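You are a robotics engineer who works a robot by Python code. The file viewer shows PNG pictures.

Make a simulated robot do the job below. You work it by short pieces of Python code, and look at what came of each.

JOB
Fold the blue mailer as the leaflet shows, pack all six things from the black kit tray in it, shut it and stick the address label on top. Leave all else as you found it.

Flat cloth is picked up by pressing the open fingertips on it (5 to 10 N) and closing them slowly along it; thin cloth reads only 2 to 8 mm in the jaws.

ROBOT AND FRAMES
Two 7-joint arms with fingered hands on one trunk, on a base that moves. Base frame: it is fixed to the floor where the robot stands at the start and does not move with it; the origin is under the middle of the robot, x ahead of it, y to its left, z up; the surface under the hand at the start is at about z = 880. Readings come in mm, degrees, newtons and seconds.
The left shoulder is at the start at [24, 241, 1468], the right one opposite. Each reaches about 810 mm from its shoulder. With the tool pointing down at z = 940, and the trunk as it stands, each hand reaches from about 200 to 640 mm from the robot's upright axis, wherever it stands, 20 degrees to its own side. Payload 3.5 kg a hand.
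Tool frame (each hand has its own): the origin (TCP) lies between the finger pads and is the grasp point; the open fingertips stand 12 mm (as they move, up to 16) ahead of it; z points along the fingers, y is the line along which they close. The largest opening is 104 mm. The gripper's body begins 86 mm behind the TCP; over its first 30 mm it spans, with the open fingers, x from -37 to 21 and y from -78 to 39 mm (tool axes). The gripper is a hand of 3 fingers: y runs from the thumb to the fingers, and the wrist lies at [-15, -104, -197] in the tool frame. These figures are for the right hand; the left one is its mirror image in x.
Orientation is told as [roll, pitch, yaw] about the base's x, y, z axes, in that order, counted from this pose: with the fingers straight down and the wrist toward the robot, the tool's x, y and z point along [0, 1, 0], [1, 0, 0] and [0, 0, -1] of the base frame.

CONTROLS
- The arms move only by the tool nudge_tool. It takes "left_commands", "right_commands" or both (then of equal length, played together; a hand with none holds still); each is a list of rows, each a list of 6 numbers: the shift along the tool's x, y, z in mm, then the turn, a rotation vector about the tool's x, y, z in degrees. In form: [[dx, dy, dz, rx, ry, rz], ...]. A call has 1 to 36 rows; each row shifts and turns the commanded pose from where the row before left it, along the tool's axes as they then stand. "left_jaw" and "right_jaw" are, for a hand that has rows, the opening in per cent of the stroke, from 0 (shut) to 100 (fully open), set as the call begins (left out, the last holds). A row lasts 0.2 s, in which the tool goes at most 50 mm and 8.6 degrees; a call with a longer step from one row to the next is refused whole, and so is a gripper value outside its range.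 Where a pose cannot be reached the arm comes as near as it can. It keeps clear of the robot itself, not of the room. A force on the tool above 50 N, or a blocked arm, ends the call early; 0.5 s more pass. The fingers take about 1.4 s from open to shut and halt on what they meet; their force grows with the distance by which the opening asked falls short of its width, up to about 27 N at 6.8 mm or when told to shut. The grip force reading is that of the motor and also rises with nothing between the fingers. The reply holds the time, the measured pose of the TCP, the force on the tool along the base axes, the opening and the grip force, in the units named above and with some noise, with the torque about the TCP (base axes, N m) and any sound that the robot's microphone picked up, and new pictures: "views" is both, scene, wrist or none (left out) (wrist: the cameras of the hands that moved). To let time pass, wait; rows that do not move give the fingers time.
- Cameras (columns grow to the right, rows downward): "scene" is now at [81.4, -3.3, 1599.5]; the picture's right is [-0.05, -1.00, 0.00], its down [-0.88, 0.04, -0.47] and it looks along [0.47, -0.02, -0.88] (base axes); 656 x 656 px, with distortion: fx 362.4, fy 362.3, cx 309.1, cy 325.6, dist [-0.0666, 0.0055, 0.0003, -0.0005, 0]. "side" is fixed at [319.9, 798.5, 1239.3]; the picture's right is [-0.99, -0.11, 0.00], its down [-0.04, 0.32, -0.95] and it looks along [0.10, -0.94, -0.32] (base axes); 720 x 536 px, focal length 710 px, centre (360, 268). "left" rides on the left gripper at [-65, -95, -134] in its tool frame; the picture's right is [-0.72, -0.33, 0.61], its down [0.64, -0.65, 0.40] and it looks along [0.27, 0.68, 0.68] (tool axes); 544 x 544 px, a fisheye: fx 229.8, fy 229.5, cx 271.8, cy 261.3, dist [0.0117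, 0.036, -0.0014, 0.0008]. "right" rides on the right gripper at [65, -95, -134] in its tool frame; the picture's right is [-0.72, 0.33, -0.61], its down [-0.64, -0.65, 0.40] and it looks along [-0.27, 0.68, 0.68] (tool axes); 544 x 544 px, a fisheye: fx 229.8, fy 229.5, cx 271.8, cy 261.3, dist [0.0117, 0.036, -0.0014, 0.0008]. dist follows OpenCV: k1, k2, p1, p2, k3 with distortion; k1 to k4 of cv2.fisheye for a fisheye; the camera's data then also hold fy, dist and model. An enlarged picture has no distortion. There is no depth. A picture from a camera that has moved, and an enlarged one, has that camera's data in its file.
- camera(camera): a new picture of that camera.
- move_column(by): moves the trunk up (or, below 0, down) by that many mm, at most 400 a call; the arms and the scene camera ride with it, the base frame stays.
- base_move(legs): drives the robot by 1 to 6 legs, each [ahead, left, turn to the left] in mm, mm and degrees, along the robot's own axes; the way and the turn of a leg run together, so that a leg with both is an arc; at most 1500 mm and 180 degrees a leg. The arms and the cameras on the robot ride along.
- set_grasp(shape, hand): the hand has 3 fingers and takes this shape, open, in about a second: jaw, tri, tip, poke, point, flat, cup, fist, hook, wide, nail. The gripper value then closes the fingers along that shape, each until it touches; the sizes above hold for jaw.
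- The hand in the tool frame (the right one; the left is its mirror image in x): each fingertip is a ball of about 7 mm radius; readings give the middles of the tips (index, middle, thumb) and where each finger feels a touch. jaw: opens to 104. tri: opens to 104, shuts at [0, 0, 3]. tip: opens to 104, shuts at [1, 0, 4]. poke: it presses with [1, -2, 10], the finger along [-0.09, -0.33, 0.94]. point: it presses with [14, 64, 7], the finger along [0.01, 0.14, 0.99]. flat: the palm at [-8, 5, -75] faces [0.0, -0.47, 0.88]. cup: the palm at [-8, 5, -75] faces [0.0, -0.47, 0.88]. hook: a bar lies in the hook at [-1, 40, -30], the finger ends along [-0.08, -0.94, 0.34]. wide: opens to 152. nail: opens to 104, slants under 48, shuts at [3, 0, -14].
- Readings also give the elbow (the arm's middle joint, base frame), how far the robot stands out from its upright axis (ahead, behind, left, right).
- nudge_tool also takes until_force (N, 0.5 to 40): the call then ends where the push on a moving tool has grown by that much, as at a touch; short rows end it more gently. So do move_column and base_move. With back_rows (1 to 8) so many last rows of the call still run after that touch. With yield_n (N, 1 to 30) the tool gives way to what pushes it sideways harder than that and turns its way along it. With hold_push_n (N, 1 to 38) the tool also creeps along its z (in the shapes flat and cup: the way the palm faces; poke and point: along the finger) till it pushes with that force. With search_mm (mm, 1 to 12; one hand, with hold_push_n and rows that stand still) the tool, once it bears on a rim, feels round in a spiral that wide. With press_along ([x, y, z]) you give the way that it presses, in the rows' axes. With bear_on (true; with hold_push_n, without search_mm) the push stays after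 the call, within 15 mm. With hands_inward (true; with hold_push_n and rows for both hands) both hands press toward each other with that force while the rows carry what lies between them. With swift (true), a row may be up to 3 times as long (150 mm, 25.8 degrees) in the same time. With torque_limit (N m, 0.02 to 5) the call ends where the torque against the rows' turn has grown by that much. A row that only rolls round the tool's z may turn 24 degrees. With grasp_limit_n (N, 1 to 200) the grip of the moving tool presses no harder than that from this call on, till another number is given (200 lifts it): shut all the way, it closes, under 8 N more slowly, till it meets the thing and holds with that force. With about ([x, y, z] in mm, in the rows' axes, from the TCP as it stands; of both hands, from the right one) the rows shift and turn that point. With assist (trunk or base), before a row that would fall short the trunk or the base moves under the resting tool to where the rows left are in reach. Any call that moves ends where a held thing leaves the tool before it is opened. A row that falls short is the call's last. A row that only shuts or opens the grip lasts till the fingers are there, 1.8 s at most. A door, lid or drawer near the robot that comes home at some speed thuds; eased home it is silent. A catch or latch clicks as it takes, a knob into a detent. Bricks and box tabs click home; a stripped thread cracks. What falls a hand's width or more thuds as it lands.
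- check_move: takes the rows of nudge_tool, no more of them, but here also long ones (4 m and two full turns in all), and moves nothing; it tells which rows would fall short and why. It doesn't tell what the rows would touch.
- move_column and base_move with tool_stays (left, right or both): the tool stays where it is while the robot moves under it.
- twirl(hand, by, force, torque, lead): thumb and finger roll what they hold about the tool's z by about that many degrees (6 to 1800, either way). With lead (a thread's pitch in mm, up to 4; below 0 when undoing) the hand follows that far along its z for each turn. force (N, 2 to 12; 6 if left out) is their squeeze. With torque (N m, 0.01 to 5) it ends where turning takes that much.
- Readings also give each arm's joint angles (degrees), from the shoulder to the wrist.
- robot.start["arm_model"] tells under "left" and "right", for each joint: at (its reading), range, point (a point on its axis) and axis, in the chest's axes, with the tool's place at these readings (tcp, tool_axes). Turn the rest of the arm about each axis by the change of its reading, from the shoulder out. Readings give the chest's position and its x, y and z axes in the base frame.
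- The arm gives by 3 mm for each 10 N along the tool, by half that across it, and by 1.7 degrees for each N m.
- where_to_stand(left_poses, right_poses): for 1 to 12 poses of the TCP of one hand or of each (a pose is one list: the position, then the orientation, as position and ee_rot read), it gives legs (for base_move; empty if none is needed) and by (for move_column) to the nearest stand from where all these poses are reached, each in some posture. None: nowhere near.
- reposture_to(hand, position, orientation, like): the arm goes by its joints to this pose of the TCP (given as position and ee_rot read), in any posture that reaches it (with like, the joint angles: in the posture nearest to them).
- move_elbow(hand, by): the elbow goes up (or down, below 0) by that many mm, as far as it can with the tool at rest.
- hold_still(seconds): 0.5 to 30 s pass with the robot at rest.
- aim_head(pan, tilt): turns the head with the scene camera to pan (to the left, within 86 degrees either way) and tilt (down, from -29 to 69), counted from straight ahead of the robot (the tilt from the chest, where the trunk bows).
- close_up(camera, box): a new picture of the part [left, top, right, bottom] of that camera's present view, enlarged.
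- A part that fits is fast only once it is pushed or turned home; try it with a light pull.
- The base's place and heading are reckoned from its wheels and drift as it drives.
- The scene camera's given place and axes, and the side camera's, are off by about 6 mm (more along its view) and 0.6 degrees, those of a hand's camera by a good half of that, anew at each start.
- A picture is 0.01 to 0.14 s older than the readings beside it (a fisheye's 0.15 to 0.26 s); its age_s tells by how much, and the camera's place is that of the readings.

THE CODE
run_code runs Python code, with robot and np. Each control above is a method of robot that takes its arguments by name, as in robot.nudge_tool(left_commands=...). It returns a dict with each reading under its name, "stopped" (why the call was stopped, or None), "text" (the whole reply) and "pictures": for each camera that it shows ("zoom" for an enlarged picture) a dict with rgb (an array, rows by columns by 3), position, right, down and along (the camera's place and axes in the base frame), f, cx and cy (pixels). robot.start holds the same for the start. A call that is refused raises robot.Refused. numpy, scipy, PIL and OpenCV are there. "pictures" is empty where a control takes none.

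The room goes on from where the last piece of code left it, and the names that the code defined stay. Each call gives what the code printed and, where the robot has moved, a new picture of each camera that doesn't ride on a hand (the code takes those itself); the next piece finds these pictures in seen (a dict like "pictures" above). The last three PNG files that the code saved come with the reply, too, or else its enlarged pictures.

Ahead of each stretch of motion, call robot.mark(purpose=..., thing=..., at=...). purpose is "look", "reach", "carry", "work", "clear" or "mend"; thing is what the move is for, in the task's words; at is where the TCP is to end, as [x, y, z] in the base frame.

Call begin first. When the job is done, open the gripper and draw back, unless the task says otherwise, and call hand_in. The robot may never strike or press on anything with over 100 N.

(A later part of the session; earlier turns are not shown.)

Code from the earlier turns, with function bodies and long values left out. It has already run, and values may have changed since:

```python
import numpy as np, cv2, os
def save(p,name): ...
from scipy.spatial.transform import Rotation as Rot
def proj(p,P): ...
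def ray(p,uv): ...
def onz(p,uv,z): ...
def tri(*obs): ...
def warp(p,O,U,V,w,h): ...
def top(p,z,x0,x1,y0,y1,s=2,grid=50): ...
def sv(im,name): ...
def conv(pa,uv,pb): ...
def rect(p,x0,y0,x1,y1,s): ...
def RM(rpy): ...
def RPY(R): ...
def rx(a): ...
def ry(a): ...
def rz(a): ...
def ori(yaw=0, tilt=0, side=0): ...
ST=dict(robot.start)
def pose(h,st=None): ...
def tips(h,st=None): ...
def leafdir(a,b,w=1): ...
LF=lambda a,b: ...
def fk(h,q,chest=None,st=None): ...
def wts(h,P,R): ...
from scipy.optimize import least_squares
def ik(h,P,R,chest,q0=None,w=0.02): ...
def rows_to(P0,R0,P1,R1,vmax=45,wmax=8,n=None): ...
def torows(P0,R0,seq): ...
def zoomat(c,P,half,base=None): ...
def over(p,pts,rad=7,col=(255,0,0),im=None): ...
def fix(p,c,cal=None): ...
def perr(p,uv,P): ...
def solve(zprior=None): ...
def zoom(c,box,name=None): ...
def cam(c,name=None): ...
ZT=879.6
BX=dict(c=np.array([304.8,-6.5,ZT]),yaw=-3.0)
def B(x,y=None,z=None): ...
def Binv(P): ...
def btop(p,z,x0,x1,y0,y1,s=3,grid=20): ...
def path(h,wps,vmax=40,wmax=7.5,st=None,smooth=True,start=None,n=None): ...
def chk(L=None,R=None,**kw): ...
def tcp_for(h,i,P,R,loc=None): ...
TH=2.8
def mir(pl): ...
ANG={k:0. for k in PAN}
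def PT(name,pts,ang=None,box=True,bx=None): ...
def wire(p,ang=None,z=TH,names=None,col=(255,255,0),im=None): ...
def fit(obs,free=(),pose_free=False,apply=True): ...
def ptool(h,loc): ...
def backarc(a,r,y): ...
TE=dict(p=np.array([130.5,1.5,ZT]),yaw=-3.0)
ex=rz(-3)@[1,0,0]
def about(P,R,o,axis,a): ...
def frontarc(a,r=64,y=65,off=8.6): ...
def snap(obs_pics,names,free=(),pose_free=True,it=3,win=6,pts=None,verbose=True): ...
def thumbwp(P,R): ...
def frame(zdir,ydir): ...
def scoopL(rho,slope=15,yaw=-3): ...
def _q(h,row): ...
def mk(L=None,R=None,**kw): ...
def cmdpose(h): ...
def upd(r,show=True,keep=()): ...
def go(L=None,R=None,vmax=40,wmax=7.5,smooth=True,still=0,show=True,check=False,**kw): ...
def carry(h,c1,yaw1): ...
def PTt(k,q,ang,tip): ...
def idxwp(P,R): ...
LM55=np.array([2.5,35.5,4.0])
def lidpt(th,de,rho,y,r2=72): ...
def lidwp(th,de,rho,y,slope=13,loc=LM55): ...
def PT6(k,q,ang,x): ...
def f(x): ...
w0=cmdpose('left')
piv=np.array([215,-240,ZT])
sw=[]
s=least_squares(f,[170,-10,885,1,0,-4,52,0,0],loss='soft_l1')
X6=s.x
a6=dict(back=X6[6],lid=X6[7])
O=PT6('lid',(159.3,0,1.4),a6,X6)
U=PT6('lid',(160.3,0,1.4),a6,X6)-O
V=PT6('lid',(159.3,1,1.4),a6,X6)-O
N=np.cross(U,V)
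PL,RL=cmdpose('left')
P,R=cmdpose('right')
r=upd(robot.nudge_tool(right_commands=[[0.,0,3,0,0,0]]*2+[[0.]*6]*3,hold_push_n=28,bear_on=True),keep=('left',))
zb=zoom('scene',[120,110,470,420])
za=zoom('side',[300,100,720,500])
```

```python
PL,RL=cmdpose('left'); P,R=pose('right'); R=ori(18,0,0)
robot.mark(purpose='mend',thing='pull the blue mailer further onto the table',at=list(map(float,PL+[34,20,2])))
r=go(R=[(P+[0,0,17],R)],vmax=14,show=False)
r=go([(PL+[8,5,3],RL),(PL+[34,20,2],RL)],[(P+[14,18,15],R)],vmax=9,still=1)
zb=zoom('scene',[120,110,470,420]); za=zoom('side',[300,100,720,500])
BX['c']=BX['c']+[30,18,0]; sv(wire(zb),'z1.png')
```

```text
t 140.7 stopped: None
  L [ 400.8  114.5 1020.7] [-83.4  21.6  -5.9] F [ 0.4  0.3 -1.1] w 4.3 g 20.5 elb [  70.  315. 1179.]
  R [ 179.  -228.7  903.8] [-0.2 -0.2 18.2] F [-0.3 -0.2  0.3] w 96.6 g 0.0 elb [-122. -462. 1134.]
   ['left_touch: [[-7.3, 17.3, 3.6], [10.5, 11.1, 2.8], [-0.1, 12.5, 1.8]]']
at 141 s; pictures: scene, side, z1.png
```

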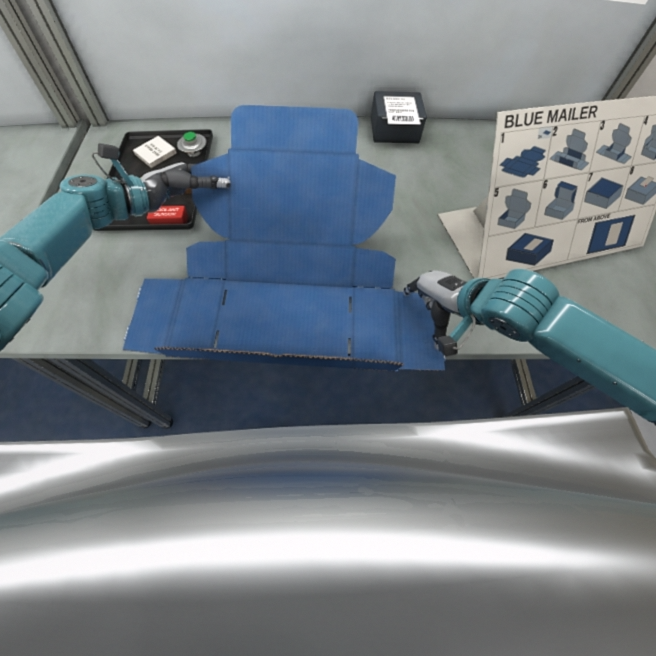

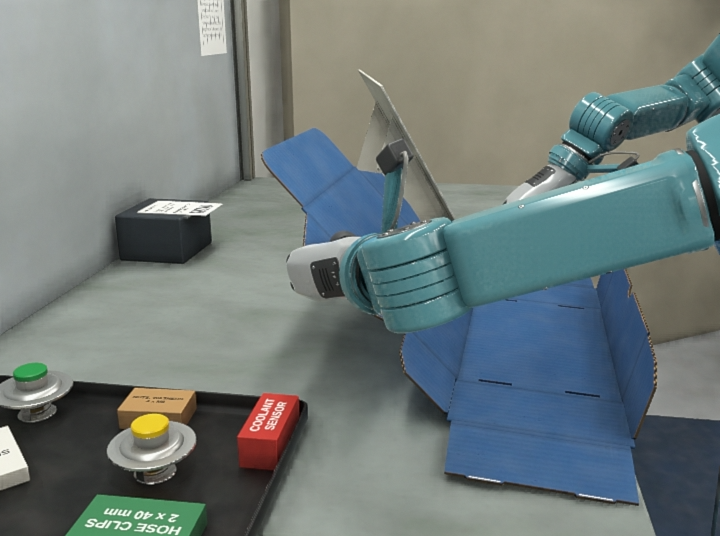

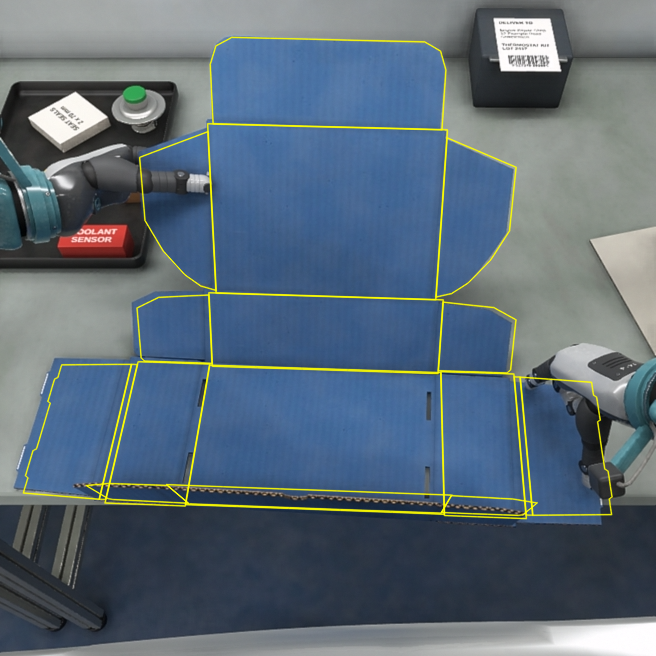

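```python
fit([(zb,(54,359),'inL',(75.4,285.3,TH)),(zb,(14,489),'inL',(-75.4,285.3,TH)),(zb,(600,524),'inR',(-75.4,-285.3,TH)),(zb,(429,405),'floor',(43,-118.5,TH))],pose_free=True)
snap([za,zb],['inL','inR','outL','outR','wingR','tuck','ebR','ebL'],free=['back','lid'],it=3); print(Binv(TE['p']+[-13.7,-260,0]))
RH2=ori(24+BX['yaw'],0,0)
robot.mark(purpose='work',thing='hold the blue mailer down by its right side panel',at=list(map(float,B(7,-251,11))))
r=go(R=[(B(7,-251,19),RH2),(B(7,-251,10),RH2)],vmax=12,show=False)
r=upd(robot.nudge_tool(right_commands=[[0.,0,3,0,0,0]]*2+[[0.]*6]*3,hold_push_n=28,bear_on=True),keep=('left',)); print(r.get('right_touch'),Binv(tips('right')),Binv(tips('left')))
def lidwp(th,de,rho,y,slope=10,loc=LM55,r2=85):
    R=scoopL(rho,slope,BX['yaw']); return (lidpt(th,de,rho,y,r2)-R@loc,R)
LM0=np.array([2.5,15,4.])
wp=[lidwp(48,2,68,120,6,LM0*.7+LM55*.3,98),lidwp(51,3,70,123,7,LM0*.3+LM55*.7,94),lidwp(57,6,72,126,8,r2=90),lidwp(65,9,76,127),lidwp(75,10,81,127)]
print(np.array([w[0] for w in wp]),cmdpose('left')[0])
robot.mark(purpose='work',thing='fold up the blue mailer back wall',at=list(map(float,wp[-1][0])))
r=go(wp,vmax=14,still=2,left_jaw=55,grasp_limit_n=200,check=True)
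zb=zoom('scene',[120,110,470,420]); sv(wire(zb,dict(back=75,lid=10)),'z1.png')
```

```text
{} [192.9  20.  879.6] -6.72 res [2.3 1.6 1.4 2.3]
snap 128 {'back': 47.1, 'lid': 1.5} [195.1  19.2 879.6] -6.71 med res 0.74
[ -45.3 -284.9    0. ]
t 143.6 stopped: None
  L [ 398.4  114.4 1023. ] [-83.6  21.6  -6. ] F [-0.6 -1.4 -1.2] w 4.5 g 20.0 elb [  70.  315. 1179.]
  R [ 175.5 -230.5  888.9] [ 0.  -0.8 17.3] F [-3.5 -1.4 29.4] w 101.9 g 0.1 elb [-128. -453. 1130.]
[[1.2, 59.3, 7.6], None, [1.1, -60.9, 5.0]] [[  62.9 -226.     8.2]
 [   8.1 -260.3   56.6]
 [ -46.  -274.9    8.4]] [[211.2 113.  140.4]
 [200.4 116.3 128. ]
 [197.4 117.9 142.2]]
[[ 394.4  119.5 1017.6]
 [ 376.2  124.2 1024.1]
 [ 349.4  130.  1036. ]
 [ 321.6  134.2 1042.5]
 [ 292.8  138.1 1048.8]] [ 401.2  115.  1021.6]
t 146.5 stopped: None
  L [ 291.9  138.2 1048.5] [-79.7   8.9  -5.1] F [1.  0.1 0.7] w 58.8 g 0.1 elb [ -42.  439. 1153.]
  R [ 176.1 -229.6  890.4] [ 0.1 -0.7 17.6] F [-3.1 -0.6 28.1] w 95.8 g 0.1 elb [-127. -458. 1128.]
   ['left_touch: [-, [10.8, 29.3, 4.9], -]', 'right_touch: [[1.8, 61.8, 7.4], -, [0.7, -60.6, 5.7]]']
at 147 s; pictures: scene, side, z1.png
```

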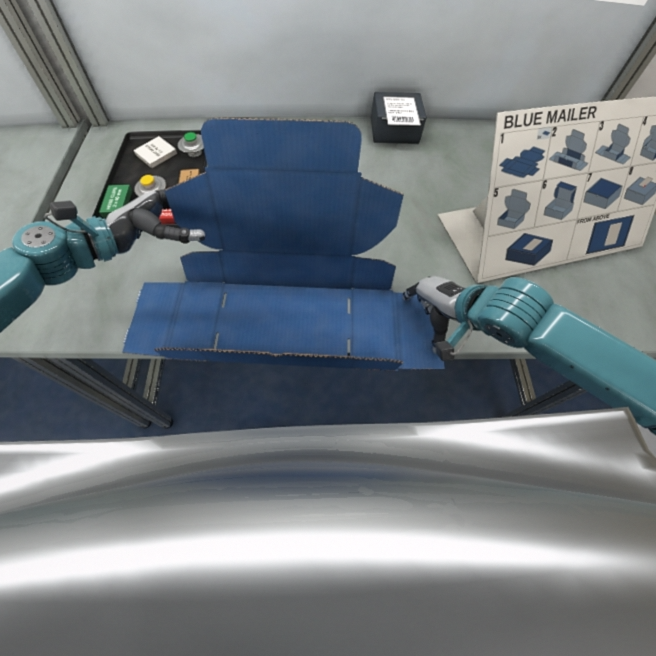

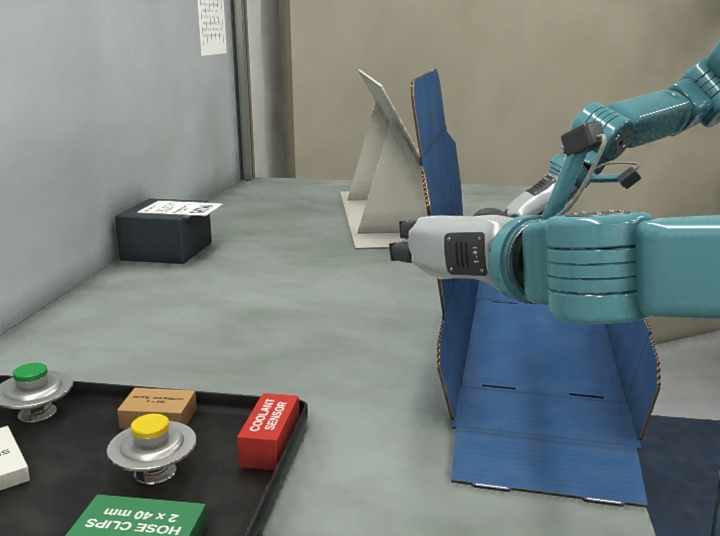

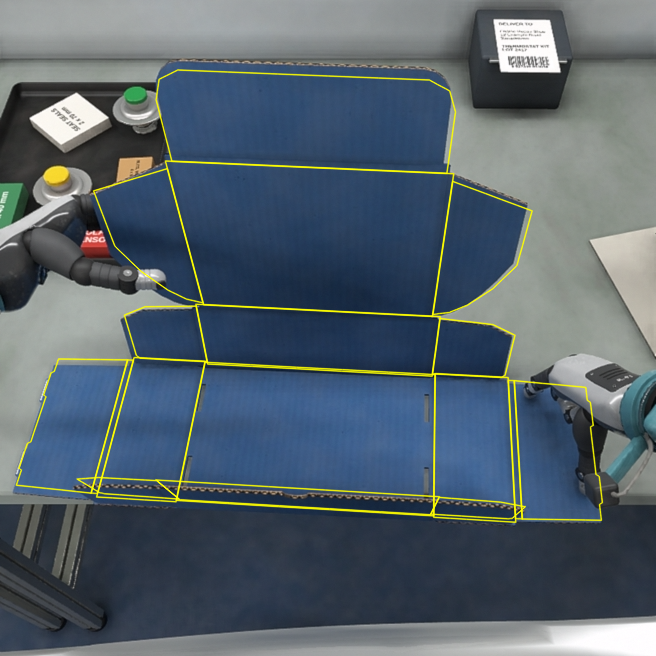

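```python
za=zoom('side',[300,40,720,520]); ANG.update(back=74,lid=9,front=72)
snap([za,zb],['inL','inR','outL','outR'],it=2)
wp=[lidwp(t,10,np.interp(t,[75,108],[81,95]),127) for t in (84,92,100,108)]
r=go(wp,vmax=14,still=2,check=True)
zb=zoom('scene',[120,110,470,420]); za=zoom('side',[360,40,720,520]); sv(wire(zb,dict(back=108,lid=10)),'z1.png'); sv(wire(za,dict(back=108,lid=10)),'z2.png')
```

```text
snap 22 {} [199.2  18.2 879.6] -4.83 med res 1.12
t 152.2 stopped: None
  L [ 202.3  149.9 1037. ] [-80.2  -5.1  -5.6] F [2.3 0.9 2. ] w 56.2 g 0.0 elb [-136.  452. 1122.]
  R [ 176.6 -229.4  890.8] [ 0.1 -0.8 17.6] F [-1.1  0.5 26.4] w 90.4 g 0.1 elb [-127. -458. 1128.]
   ['left_touch: [-, [13.0, 29.8, 4.6], -]', 'right_touch: [[3.5, 60.8, 7.3], -, [0.5, -64.2, 6.1]]']
at 153 s; pictures: scene, side, z1.png, z2.png
```

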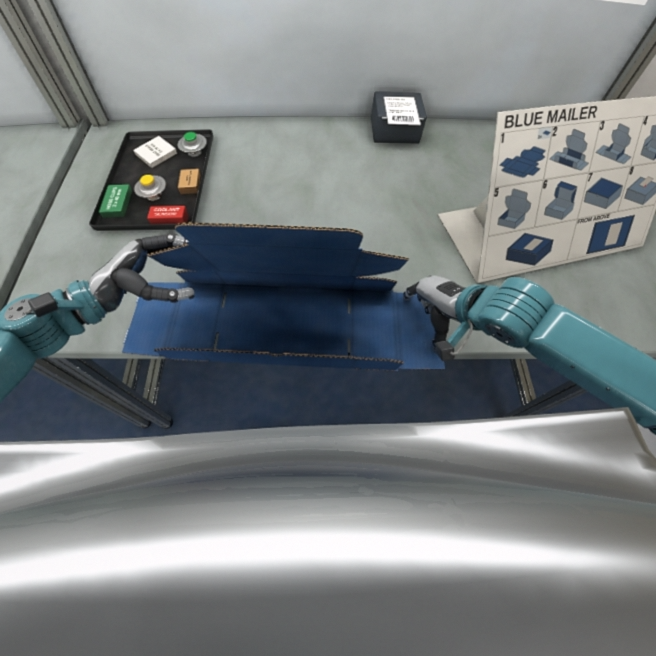

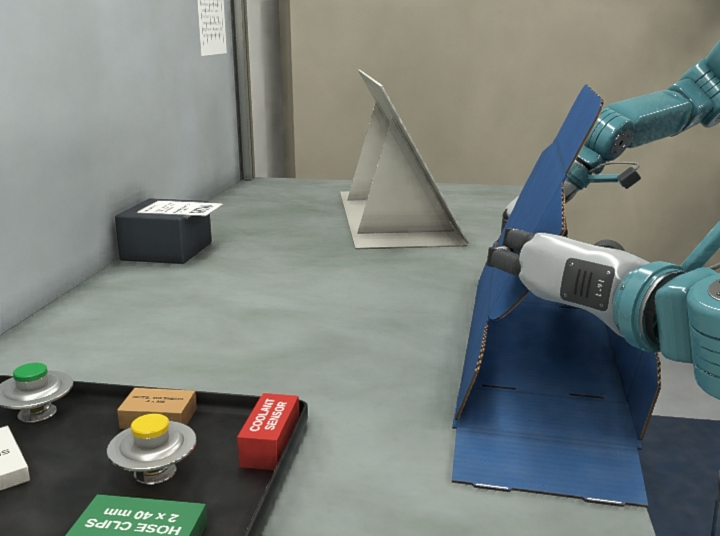

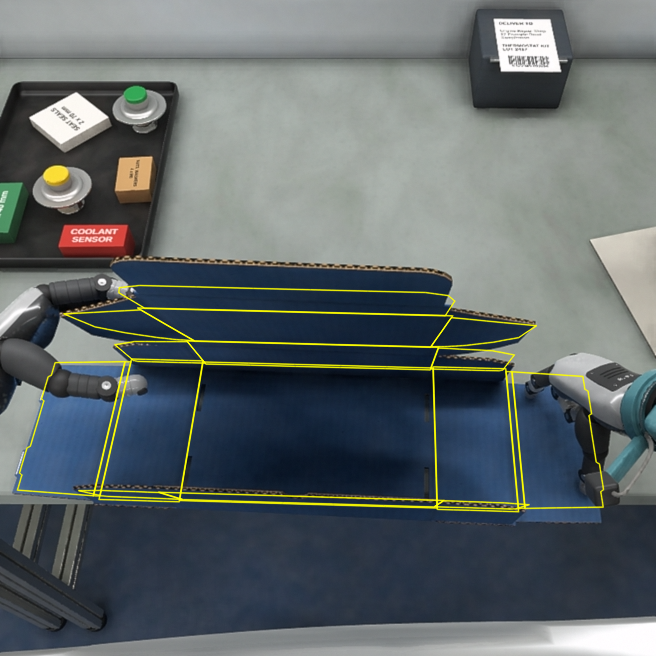

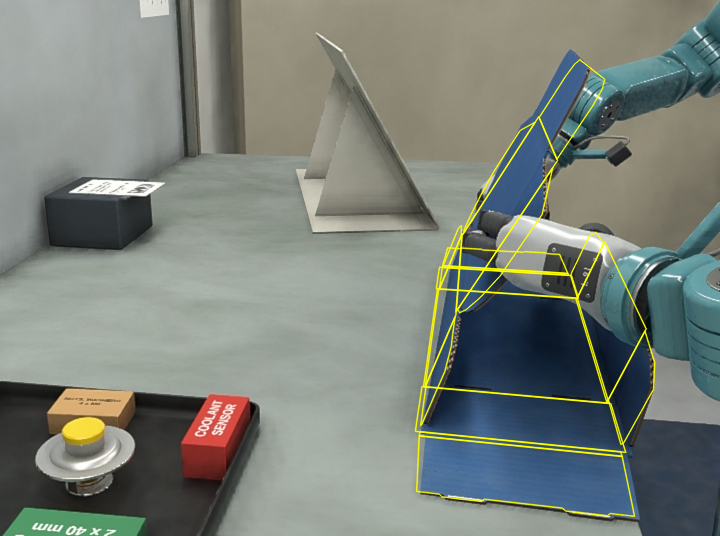

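```python
ANG.update(back=108,lid=7)
fit([(zb,(14,493),'inL',(-75.4,285.3,TH)),(zb,(600,522),'inR',(-75.4,-285.3,TH)),(za,(419,489),'inL',(75.4,285.3,TH)),(za,(637,516),'inL',(-75.4,285.3,TH)),(zb,(426,482),'floor',(-43,-118.5,TH)),
 (zb,(62,314),'wingL',(287.3,182.6,TH/2)),(zb,(535,324),'wingR',(287.3,-182.6,TH/2)),(za,(450,367),'ebL',(141.2,199,TH/2)),(za,(461,313),'back',(158,122,TH/2))],free=['back','lid'],pose_free=True)
wp=[lidwp(t,7,np.interp(t,[108,131],[95,104]),127) for t in (115,121,126,130)]
robot.mark(purpose='work',thing='overfold the blue mailer back wall',at=list(map(float,wp[-1][0])))
r=go(wp,vmax=12,still=1,check=True); print(Binv(tips('left')))
zb=zoom('scene',[120,160,470,420]); za=zoom('side',[400,100,720,520]); sv(wire(zb,dict(back=130,lid=7)),'z1.png'); sv(wire(za,dict(back=130,lid=7)),'z2.png')
```

```text
{'back': 107.6, 'lid': 7.9} [190.5  19.9 879.6] -5.97 res [0.6 2.3 1.8 2.2 1.5 3.6 3.8 3.  2.1]
t 154.8 stopped: None
  L [ 144.9  157.  1003.6] [-79.6 -13.3  -8.4] F [1.6 0.3 1.2] w 56.6 g 0.1 elb [-187.  425. 1100.]
  R [ 176.3 -229.5  890.9] [ 0.1 -0.7 17.7] F [-0.2 -0.2 28. ] w 89.2 g 0.0 elb [-127. -458. 1128.]
   ['left_touch: [-, [14.4, 31.8, 4.6], -]', 'right_touch: [[3.3, 59.9, 7.5], -, [2.1, -65.9, 6.9]]']
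[[-26.2 124.8 137.4]
 [-23.4 128.9 120.9]
 [-96.1 129.7 115.9]]
at 155 s; pictures: scene, side, z1.png, z2.png
```

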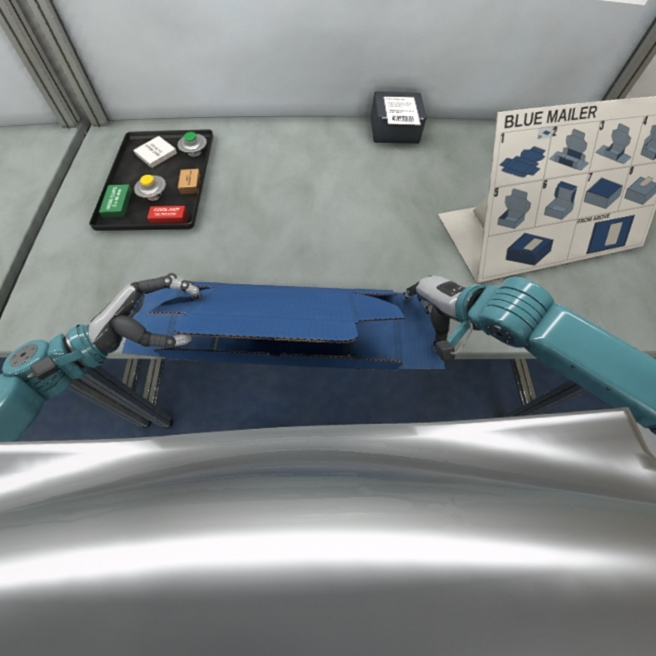

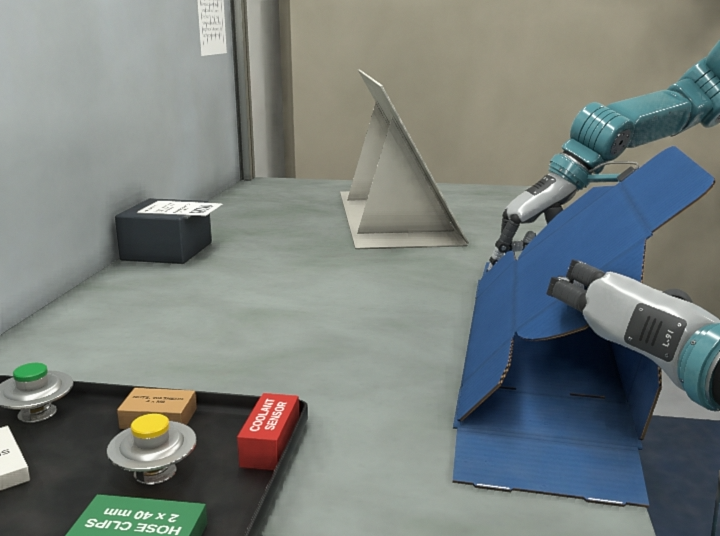

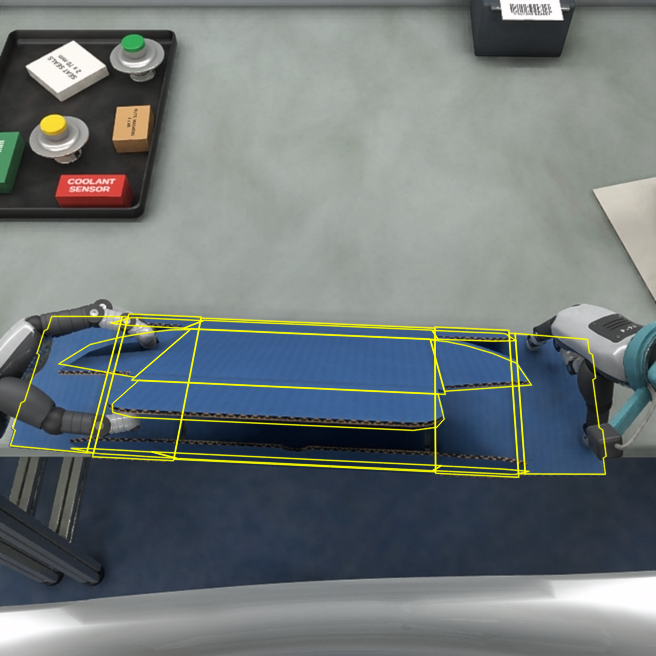

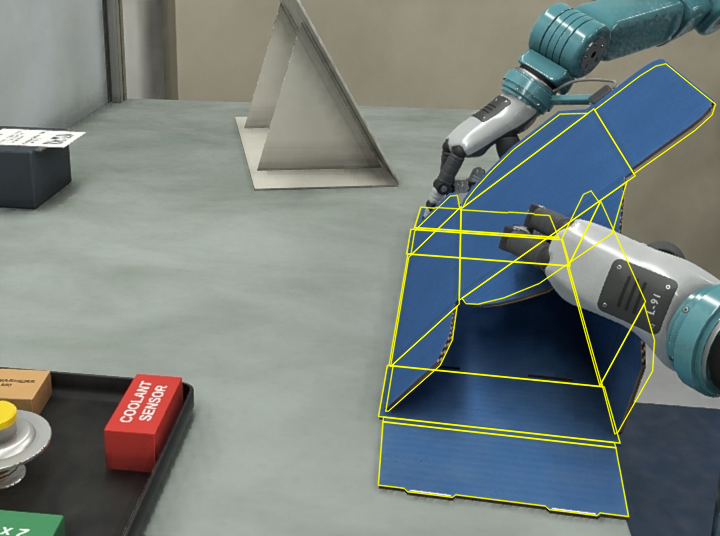

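```python
wp=[lidwp(t,d,np.interp(t,[80,131],[85,104]),127) for t,d in ((120,5),(108,3),(96,1),(86,0),(80,0))]
robot.mark(purpose='clear',thing='blue mailer back wall',at=list(map(float,wp[-1][0])))
r=go(wp,vmax=22,still=2,check=True); print(Binv(tips('left')))
zb=zoom('scene',[120,130,470,420]); za=zoom('side',[380,30,720,520]); ANG.update(back=88,lid=1,front=78); sv(wire(zb),'z1.png'); sv(wire(za),'z2.png')
```

```text
t 158.3 stopped: None
  L [ 286.9  140.5 1045.8] [-79.8   4.6  -5.2] F [-0.4  0.   0.7] w 56.7 g 0.1 elb [ -59.  431. 1129.]
  R [ 176.1 -229.6  890.9] [ 0.1 -0.6 17.7] F [-0.5 -1.2 29. ] w 89.2 g 0.2 elb [-127. -458. 1128.]
   ['right_touch: [[2.4, 59.2, 8.0], -, [3.6, -67.5, 6.9]]']
[[119.5 125.1 168.7]
 [118.  128.4 151.1]
 [ 46.3 126.  169.7]]
at 159 s; pictures: scene, side, z1.png, z2.png
```

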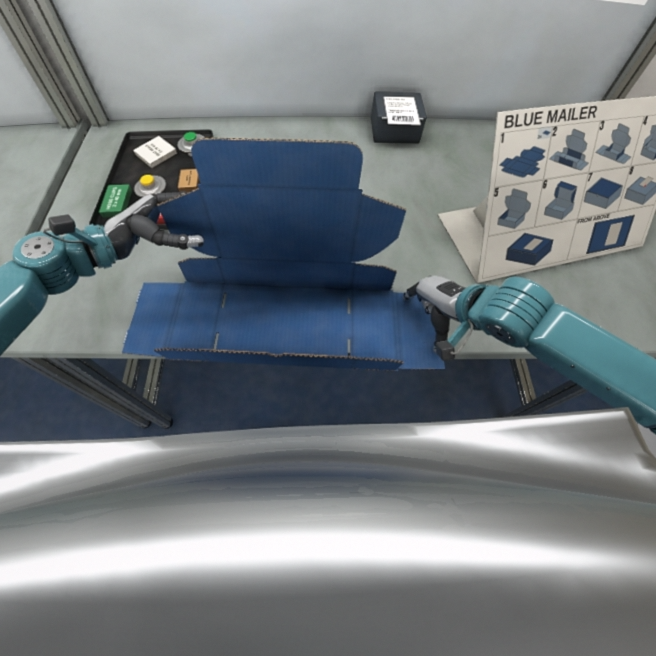

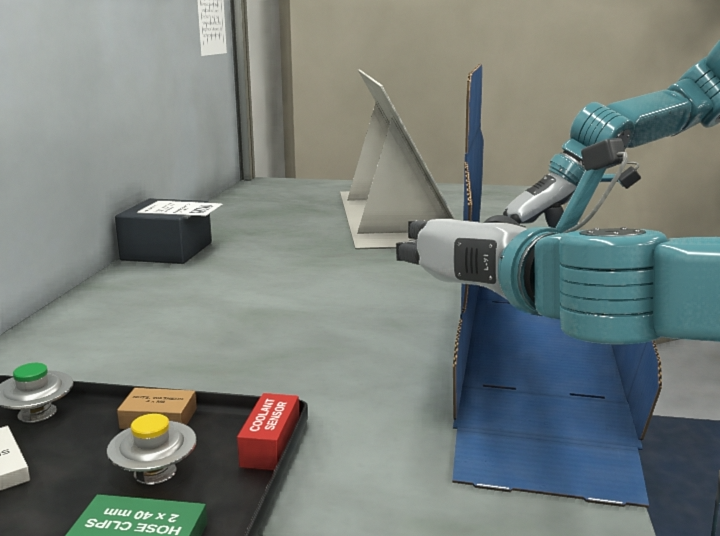

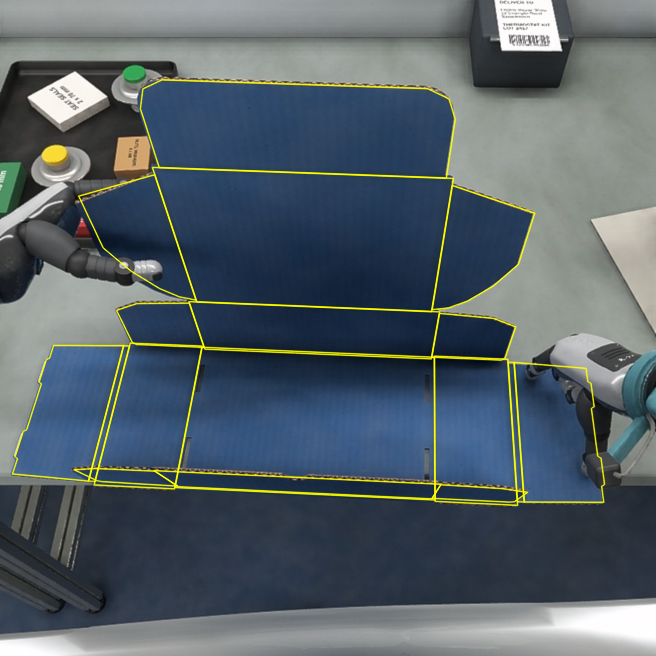

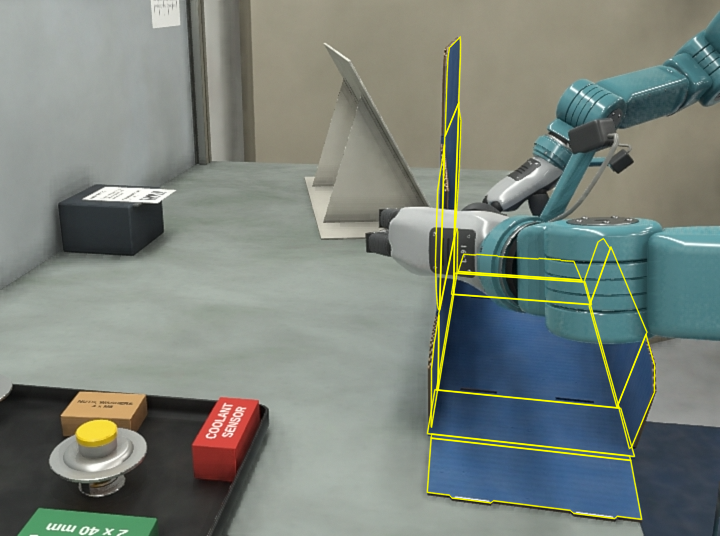

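```python
JAW0={'left':np.array([[-6,7,4],[11,7,4],[0,-8,3.]]),'right':np.array([[6,7,4],[-11,7,4],[0,-8,3.]])}
def touchpose(h,k,q,ang,R,T=None,face=0,gap=0):
    """TCP that sets the nearest of the tips T on the face (0 underside/outside, 1 top/inside) of panel k, their middle over the flat point q"""
    T=JAW0[h] if T is None else np.array(T,float)
    P0,P1=PT(k,[[*q,0],[*q,TH]],ang); n=(P0-P1)/TH if face==0 else (P1-P0)/TH; S=P0 if face==0 else P1
    W=T@R.T; c=W.mean(0); d=((W-c)@n).min()
    return (S+n*(7+gap-d)-c,R)
def orb(yaw,tilt=0,side=0): return ori(yaw+BX['yaw'],tilt,side)
def armchk(h,wps,dx=0,dz=0):
    q0=None
    for P,R in wps:
        q0,e,pts=ik(h,P,R,np.array(ST['chest position'])+[dx,0,dz],q0); print('  ',np.round(P),q0.round(),round(e,1),'elb',pts[3].round())
RE=orb(-85,50)
print('back ear'); armchk('left',[touchpose('left','ebL',(125,178),{'ebL':a},RE) for a in (0,60,130)],dx=60)
print('front ear'); armchk('left',[touchpose('left','efL',(-125,178),{'efL':a},RE) for a in (0,60,130)],dx=60)
print('front wall'); armchk('left',[touchpose('left','front',(-141,35),{'front':a},orb(-50,42)) for a in (78,130)],dx=60)
```

```text
back ear
   [306. 191. 925.] [  49.   20.  -38.   12.  127. -100. -126.] 9.6 elb [ 106.  327. 1152.]
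   [248. 182. 927.] [  29.   32.  -35.   49.  132.  -89. -115.] 0.0 elb [  23.  385. 1110.]
   [228. 119. 927.] [  23.   31.  -35.   64.  131.  -77. -111.] 0.0 elb [  -3.  380. 1093.]
front ear
   [ 99. 212. 921.] [  -6.   42.  -16.   81.  131.  -84. -115.] 0.0 elb [-124.  438. 1107.]
   [156. 192. 933.] [   5.   38.  -19.   77.  129.  -84. -110.] 0.0 elb [ -80.  421. 1096.]
   [161. 126. 936.] [   6.   33.  -23.   83.  124.  -75. -105.] 0.0 elb [ -77.  398. 1081.]
front wall
   [ 79.  69. 937.] [ -3.  56. -64. 121.  65.  17. -44.] 0.0 elb [-123.  477. 1147.]
   [137.  63. 937.] [  7.  53. -65. 116.  66.  12. -38.] 0.0 elb [ -89.  466. 1135.]
at 159 s; pictures: none, as the robot has not moved
```

```python
robot.mark(purpose='reach',thing='blue mailer front wall and ears',at=list(map(float,pose('left')[0])))
r=upd(robot.base_move(legs=[[62,0,0]],tool_stays='both')); print(r['robot x, y, heading'],r['left_joint angles'])
zb=zoom('scene',[100,140,490,440]); za=zoom('side',[380,30,720,520])
snap([za,zb],['inL','inR','outL','outR','wingR','tuck','ebR'],free=['back','lid'],it=3); sv(wire(zb),'z1.png')
PL,RL=cmdpose('left'); P,R=cmdpose('right')
RW=orb(-50,40)
pre=touchpose('left','front',(-141,35),{'front':78},RW,gap=12)
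Lw=[(PL+[3,85,0],RL),(B(10,260,150),Rot.from_matrix(RL).as_matrix()@Rot.from_rotvec(Rot.from_matrix(RL.T@RW).as_rotvec()*.35).as_matrix()),(B(-115,170,115),RW),(B(-135,70,80),RW),pre]
RH=orb(86,0,-9)
Rw=[(P+[0,0,22],R),(B(5,-235,42),orb(55,0,-3)),(B(15,-140,40),orb(82,0,-9)),(B(28,-40,32),RH)]
chk(Lw,Rw)
```

```text
t 161.6 stopped: None
  L [ 287.1  140.  1045.6] [-79.9   4.9  -5.1] F [-0.3  0.6 -0.3] w 56.7 g 0.1 elb [ -46.  458. 1138.]
  R [ 175.8 -229.9  890.2] [ 0.  -0.7 17.7] F [-1.  -2.5 27.4] w 88.2 g 0.1 elb [-110. -476. 1147.]
[-151.5, -1.0, -0.1] [15.4, 49.5, -35.7, 98.1, 131.8, -28.7, -1.4]
snap 107 {'back': 88.0, 'lid': 1.1} [190.1  20.9 879.6] -5.96 med res 0.33
21 rows; every row is in reach
left fingertips at the last pose, as now bent (base frame): [[79.0, 42.0, 954.0], [93.0, 52.0, 954.0], [52.0, 92.0, 908.0]]
right fingertips at the last pose, as now bent (base frame): [[224.0, 32.0, 909.0], [214.0, -27.0, 959.0], [202.0, -82.0, 912.0]]
at 165 s; pictures: scene, side, z1.png
```

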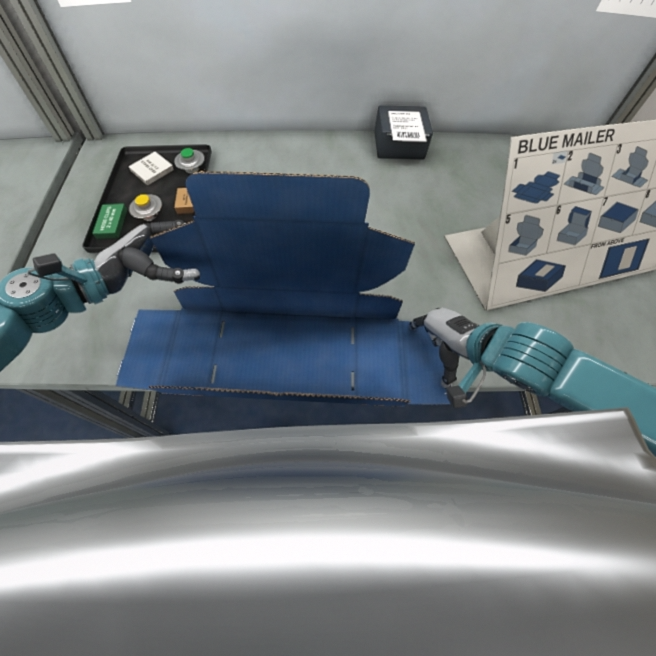

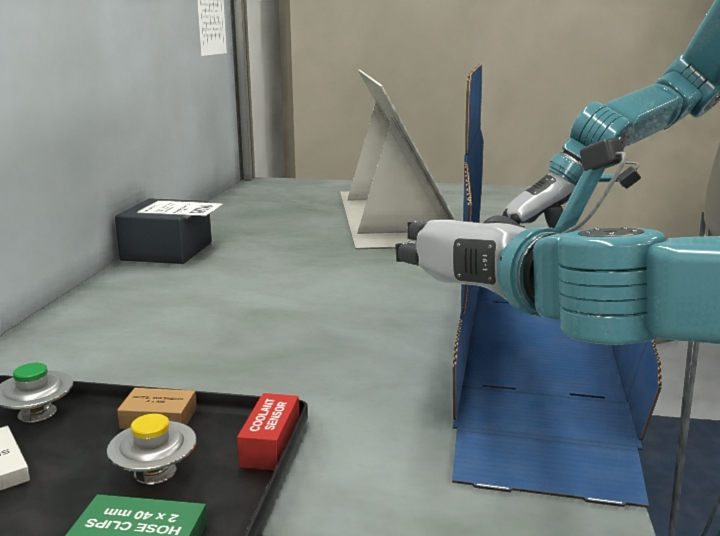

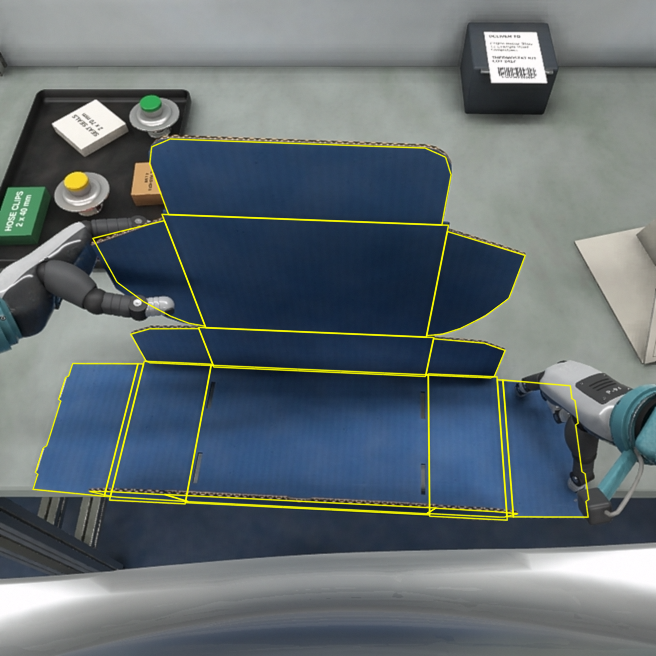

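```python
def hold(h,F=22,rows=2):
    r=upd(robot.nudge_tool(**{h+'_commands':[[0.,0,3,0,0,0]]*rows+[[0.]*6]*3},hold_push_n=F,bear_on=True),keep=tuple(k for k in('left','right') if k!=h)); print(r.get(h+'_touch'),Binv(tips(h))); return r
robot.mark(purpose='clear',thing='blue mailer lid wing',at=list(map(float,Lw[0][0])))
r=go(Lw[:1],Rw[:1],show=False)
robot.mark(purpose='reach',thing='blue mailer front wall (left hand) and floor panel (right hand)',at=list(map(float,pre[0])))
r=go(Lw[1:],Rw[1:],left_jaw=0)
r=upd(robot.set_grasp(shape='jaw',hand='right'),False,keep=('left','right'))
robot.mark(purpose='work',thing='hold the blue mailer floor panel down',at=list(map(float,B(28,-40,13))))
r=go(R=[(B(28,-40,14),RH)],vmax=12,show=False); r=hold('right',24)
zb=zoom('scene',[100,140,490,440]); za=zoom('side',[380,130,720,520])
snap([za,zb],['inL','inR','outL','outR','wingR','wingL','tuck','ebL'],free=['back','lid'],it=3); sv(over(za,tips('left'),im=wire(za)),'z1.png'); print(r['left_fingertips'],Binv(tips('left')))
```

```text
t 170.9 stopped: None
  L [ 66.2  71.1 933.9] [ -0.1 -40.  -55.8] F [0.3 0.4 0.4] w 0.0 g 27.3 elb [-275.  363. 1114.]
  R [215.3 -21.6 910.9] [-9.   0.1 79.9] F [-0.7 -0.1  0.1] w 100.9 g 0.0 elb [  43. -366. 1109.]
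t 174.2 stopped: None
  L [ 64.9  70.9 934.3] [  0.1 -40.  -55.9] F [-0.3  0.   0. ] w 0.0 g 27.5 elb [-272.  367. 1112.]
  R [214.8 -19.3 891.5] [-9.6 -1.6 80.2] F [-6.2 -5.8 25.4] w 94.3 g 0.0 elb [  35. -365. 1102.]
[None, [-5.8, 59.9, 11.8], [1.9, -64.9, 7.3]] [[ 27.4  21.1   9.5]
 [ 44.2  19.   11.8]
 [ 24.6 -98.8   9.9]]
snap 113 {'back': 91.2, 'lid': -3.2} [187.5  18.4 879.6] -7.33 med res 0.51
[[-5.8, 3.1, 3.9], [10.8, 0.2, 2.3], [1.4, -2.8, 1.0]] [[-129.4   28.9   53.7]
 [-119.2   42.4   53.1]
 [-128.3   38.5   52.1]]
at 174 s; pictures: scene, side, z1.png
```

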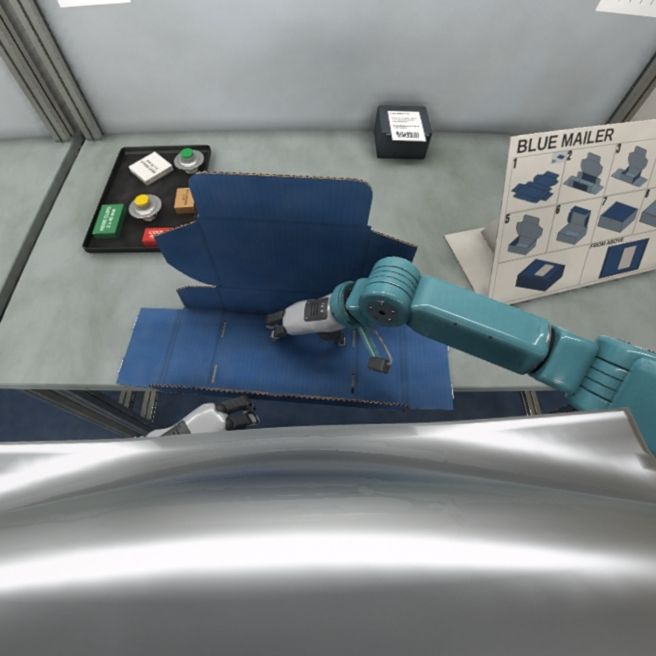

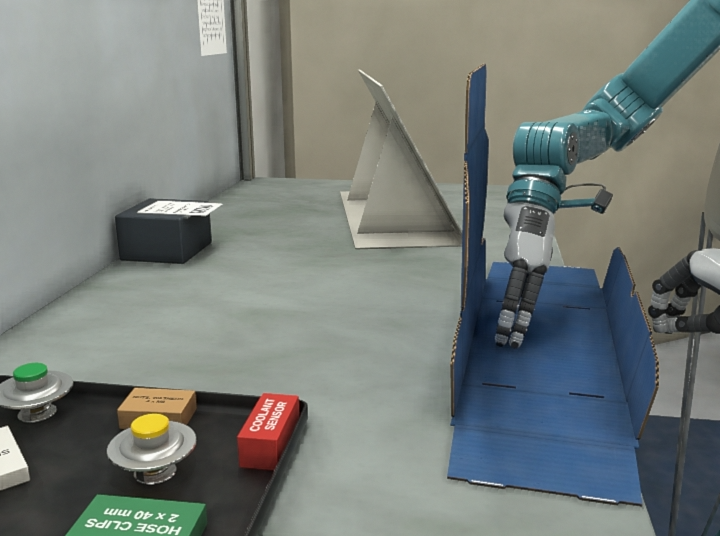

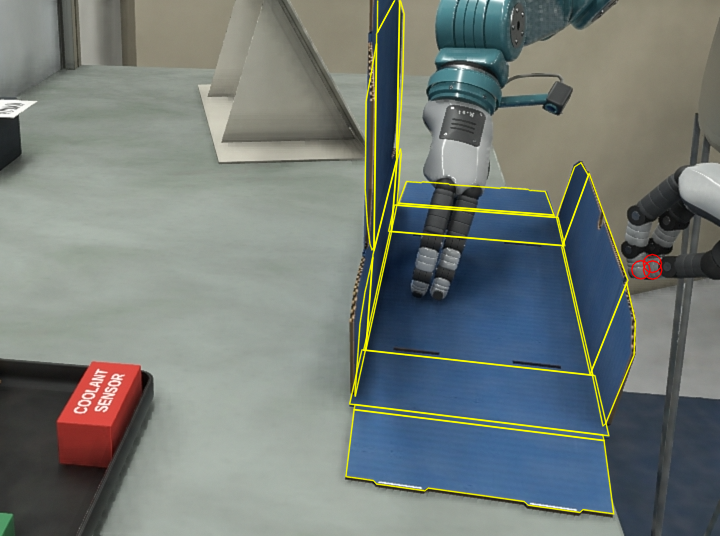

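```python
ANG.update(back=88,lid=1)
snap([za,zb],['inL','inR','outL','outR','wingR','wingL','tuck','ebL','efL'],free=['front'],it=3)
TL=np.array(ST['left_fingertips']); RW=orb(-50,40)
wp=[touchpose('left','front',(-141,35),{'front':a},RW,TL) for a in (76,86,96,106,115,122,127,130)]
robot.mark(purpose='work',thing='overfold the blue mailer front wall',at=list(map(float,wp[-1][0])))
r=go(wp,vmax=14,still=1,check=True); print(Binv(tips('left')))
zA=zoom('side',[450,230,720,480]); sv(over(zA,tips('left'),im=wire(zA,{'front':130})),'z1.png')
```

```text
snap 139 {'front': 80.0} [187.   18.4 879.6] -7.48 med res 0.44
t 176.2 stopped: None
  L [134.   61.9 939.7] [  0.2 -40.  -57.6] F [-4.  -0.2  0.2] w 0.0 g 27.0 elb [-206.  372. 1076.]
  R [216.4 -19.4 891.3] [-9.6 -0.9 79.7] F [-3.6 -2.4 22.5] w 94.1 g 0.2 elb [  38. -360. 1107.]
   ['right_touch: [[10.1, 61.9, 7.9], [-6.6, 64.8, 11.6], [3.1, -66.7, 5.3]]']
[[-59.5  28.7  59.1]
 [-48.9  41.9  58.5]
 [-58.1  38.3  57.5]]
at 176 s; pictures: scene, side, z1.png
```

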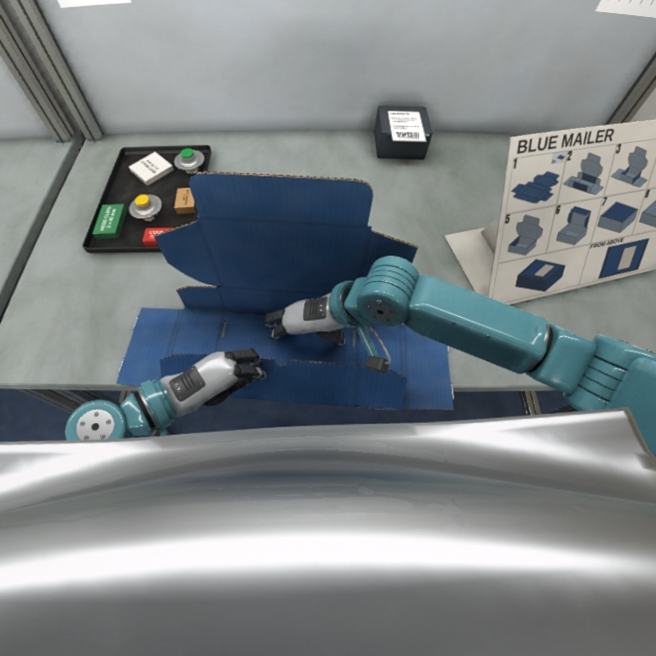

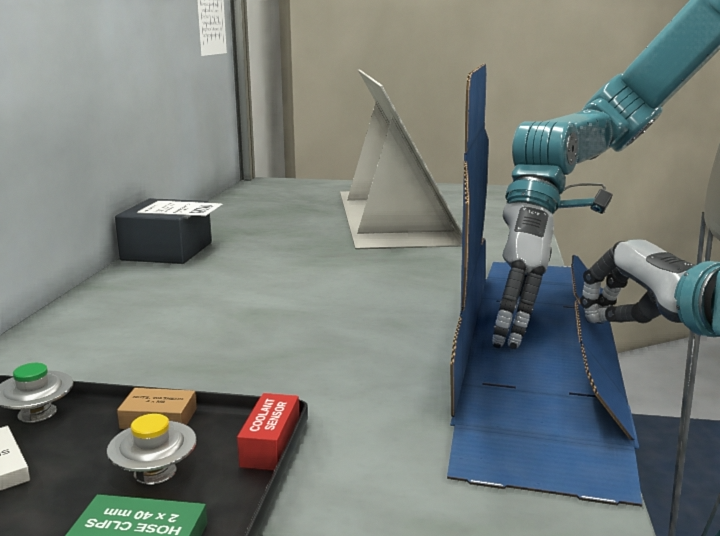

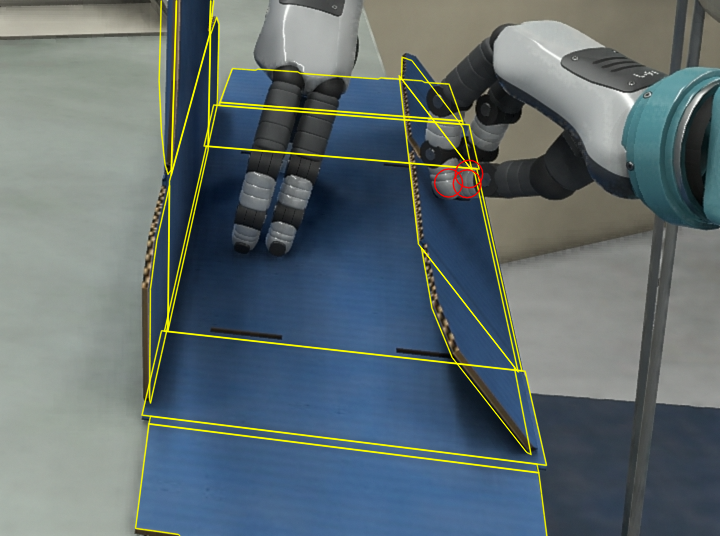

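```python
RE=orb(-66,48)
wp=[touchpose('left','front',(-141,35),{'front':a},RW,TL) for a in (112,95)]+[(B(-108,60,85),RW),(B(-100,150,108),RW),(B(-40,232,90),RE),(B(60,238,58),RE),(B(108,215,44),RE),(B(109,182,41),RE)]
robot.mark(purpose='reach',thing='blue mailer left back ear',at=list(map(float,wp[-1][0])))
r=go(wp,vmax=38,check=True); print(Binv(tips('left')),r['left_joint angles'])
zb=zoom('scene',[100,140,490,440]); za=zoom('side',[380,130,720,520]); ANG['front']=88
sv(over(za,tips('left'),im=wire(za)),'z1.png'); sv(over(zb,tips('left'),im=wire(zb)),'z2.png')
```

```text
t 181.0 stopped: None
  L [318.1 184.2 921.3] [  0.1 -48.2 -73.6] F [0.1 0.2 0.6] w 0.0 g 26.9 elb [  21.  355. 1093.]
  R [218.  -18.9 892.7] [-9.3 -1.4 80. ] F [-0.5 -0.2 24.8] w 92.6 g 0.1 elb [  40. -360. 1104.]
   ['right_touch: [[9.6, 58.7, 8.7], -, [3.7, -66.4, 7.4]]']
[[105.1 174.5  41.4]
 [119.  184.1  40.3]
 [109.2 183.   38.9]] [26.0, 23.8, -14.4, 48.2, 118.2, -78.6, -109.5]
at 181 s; pictures: scene, side, z1.png, z2.png
```

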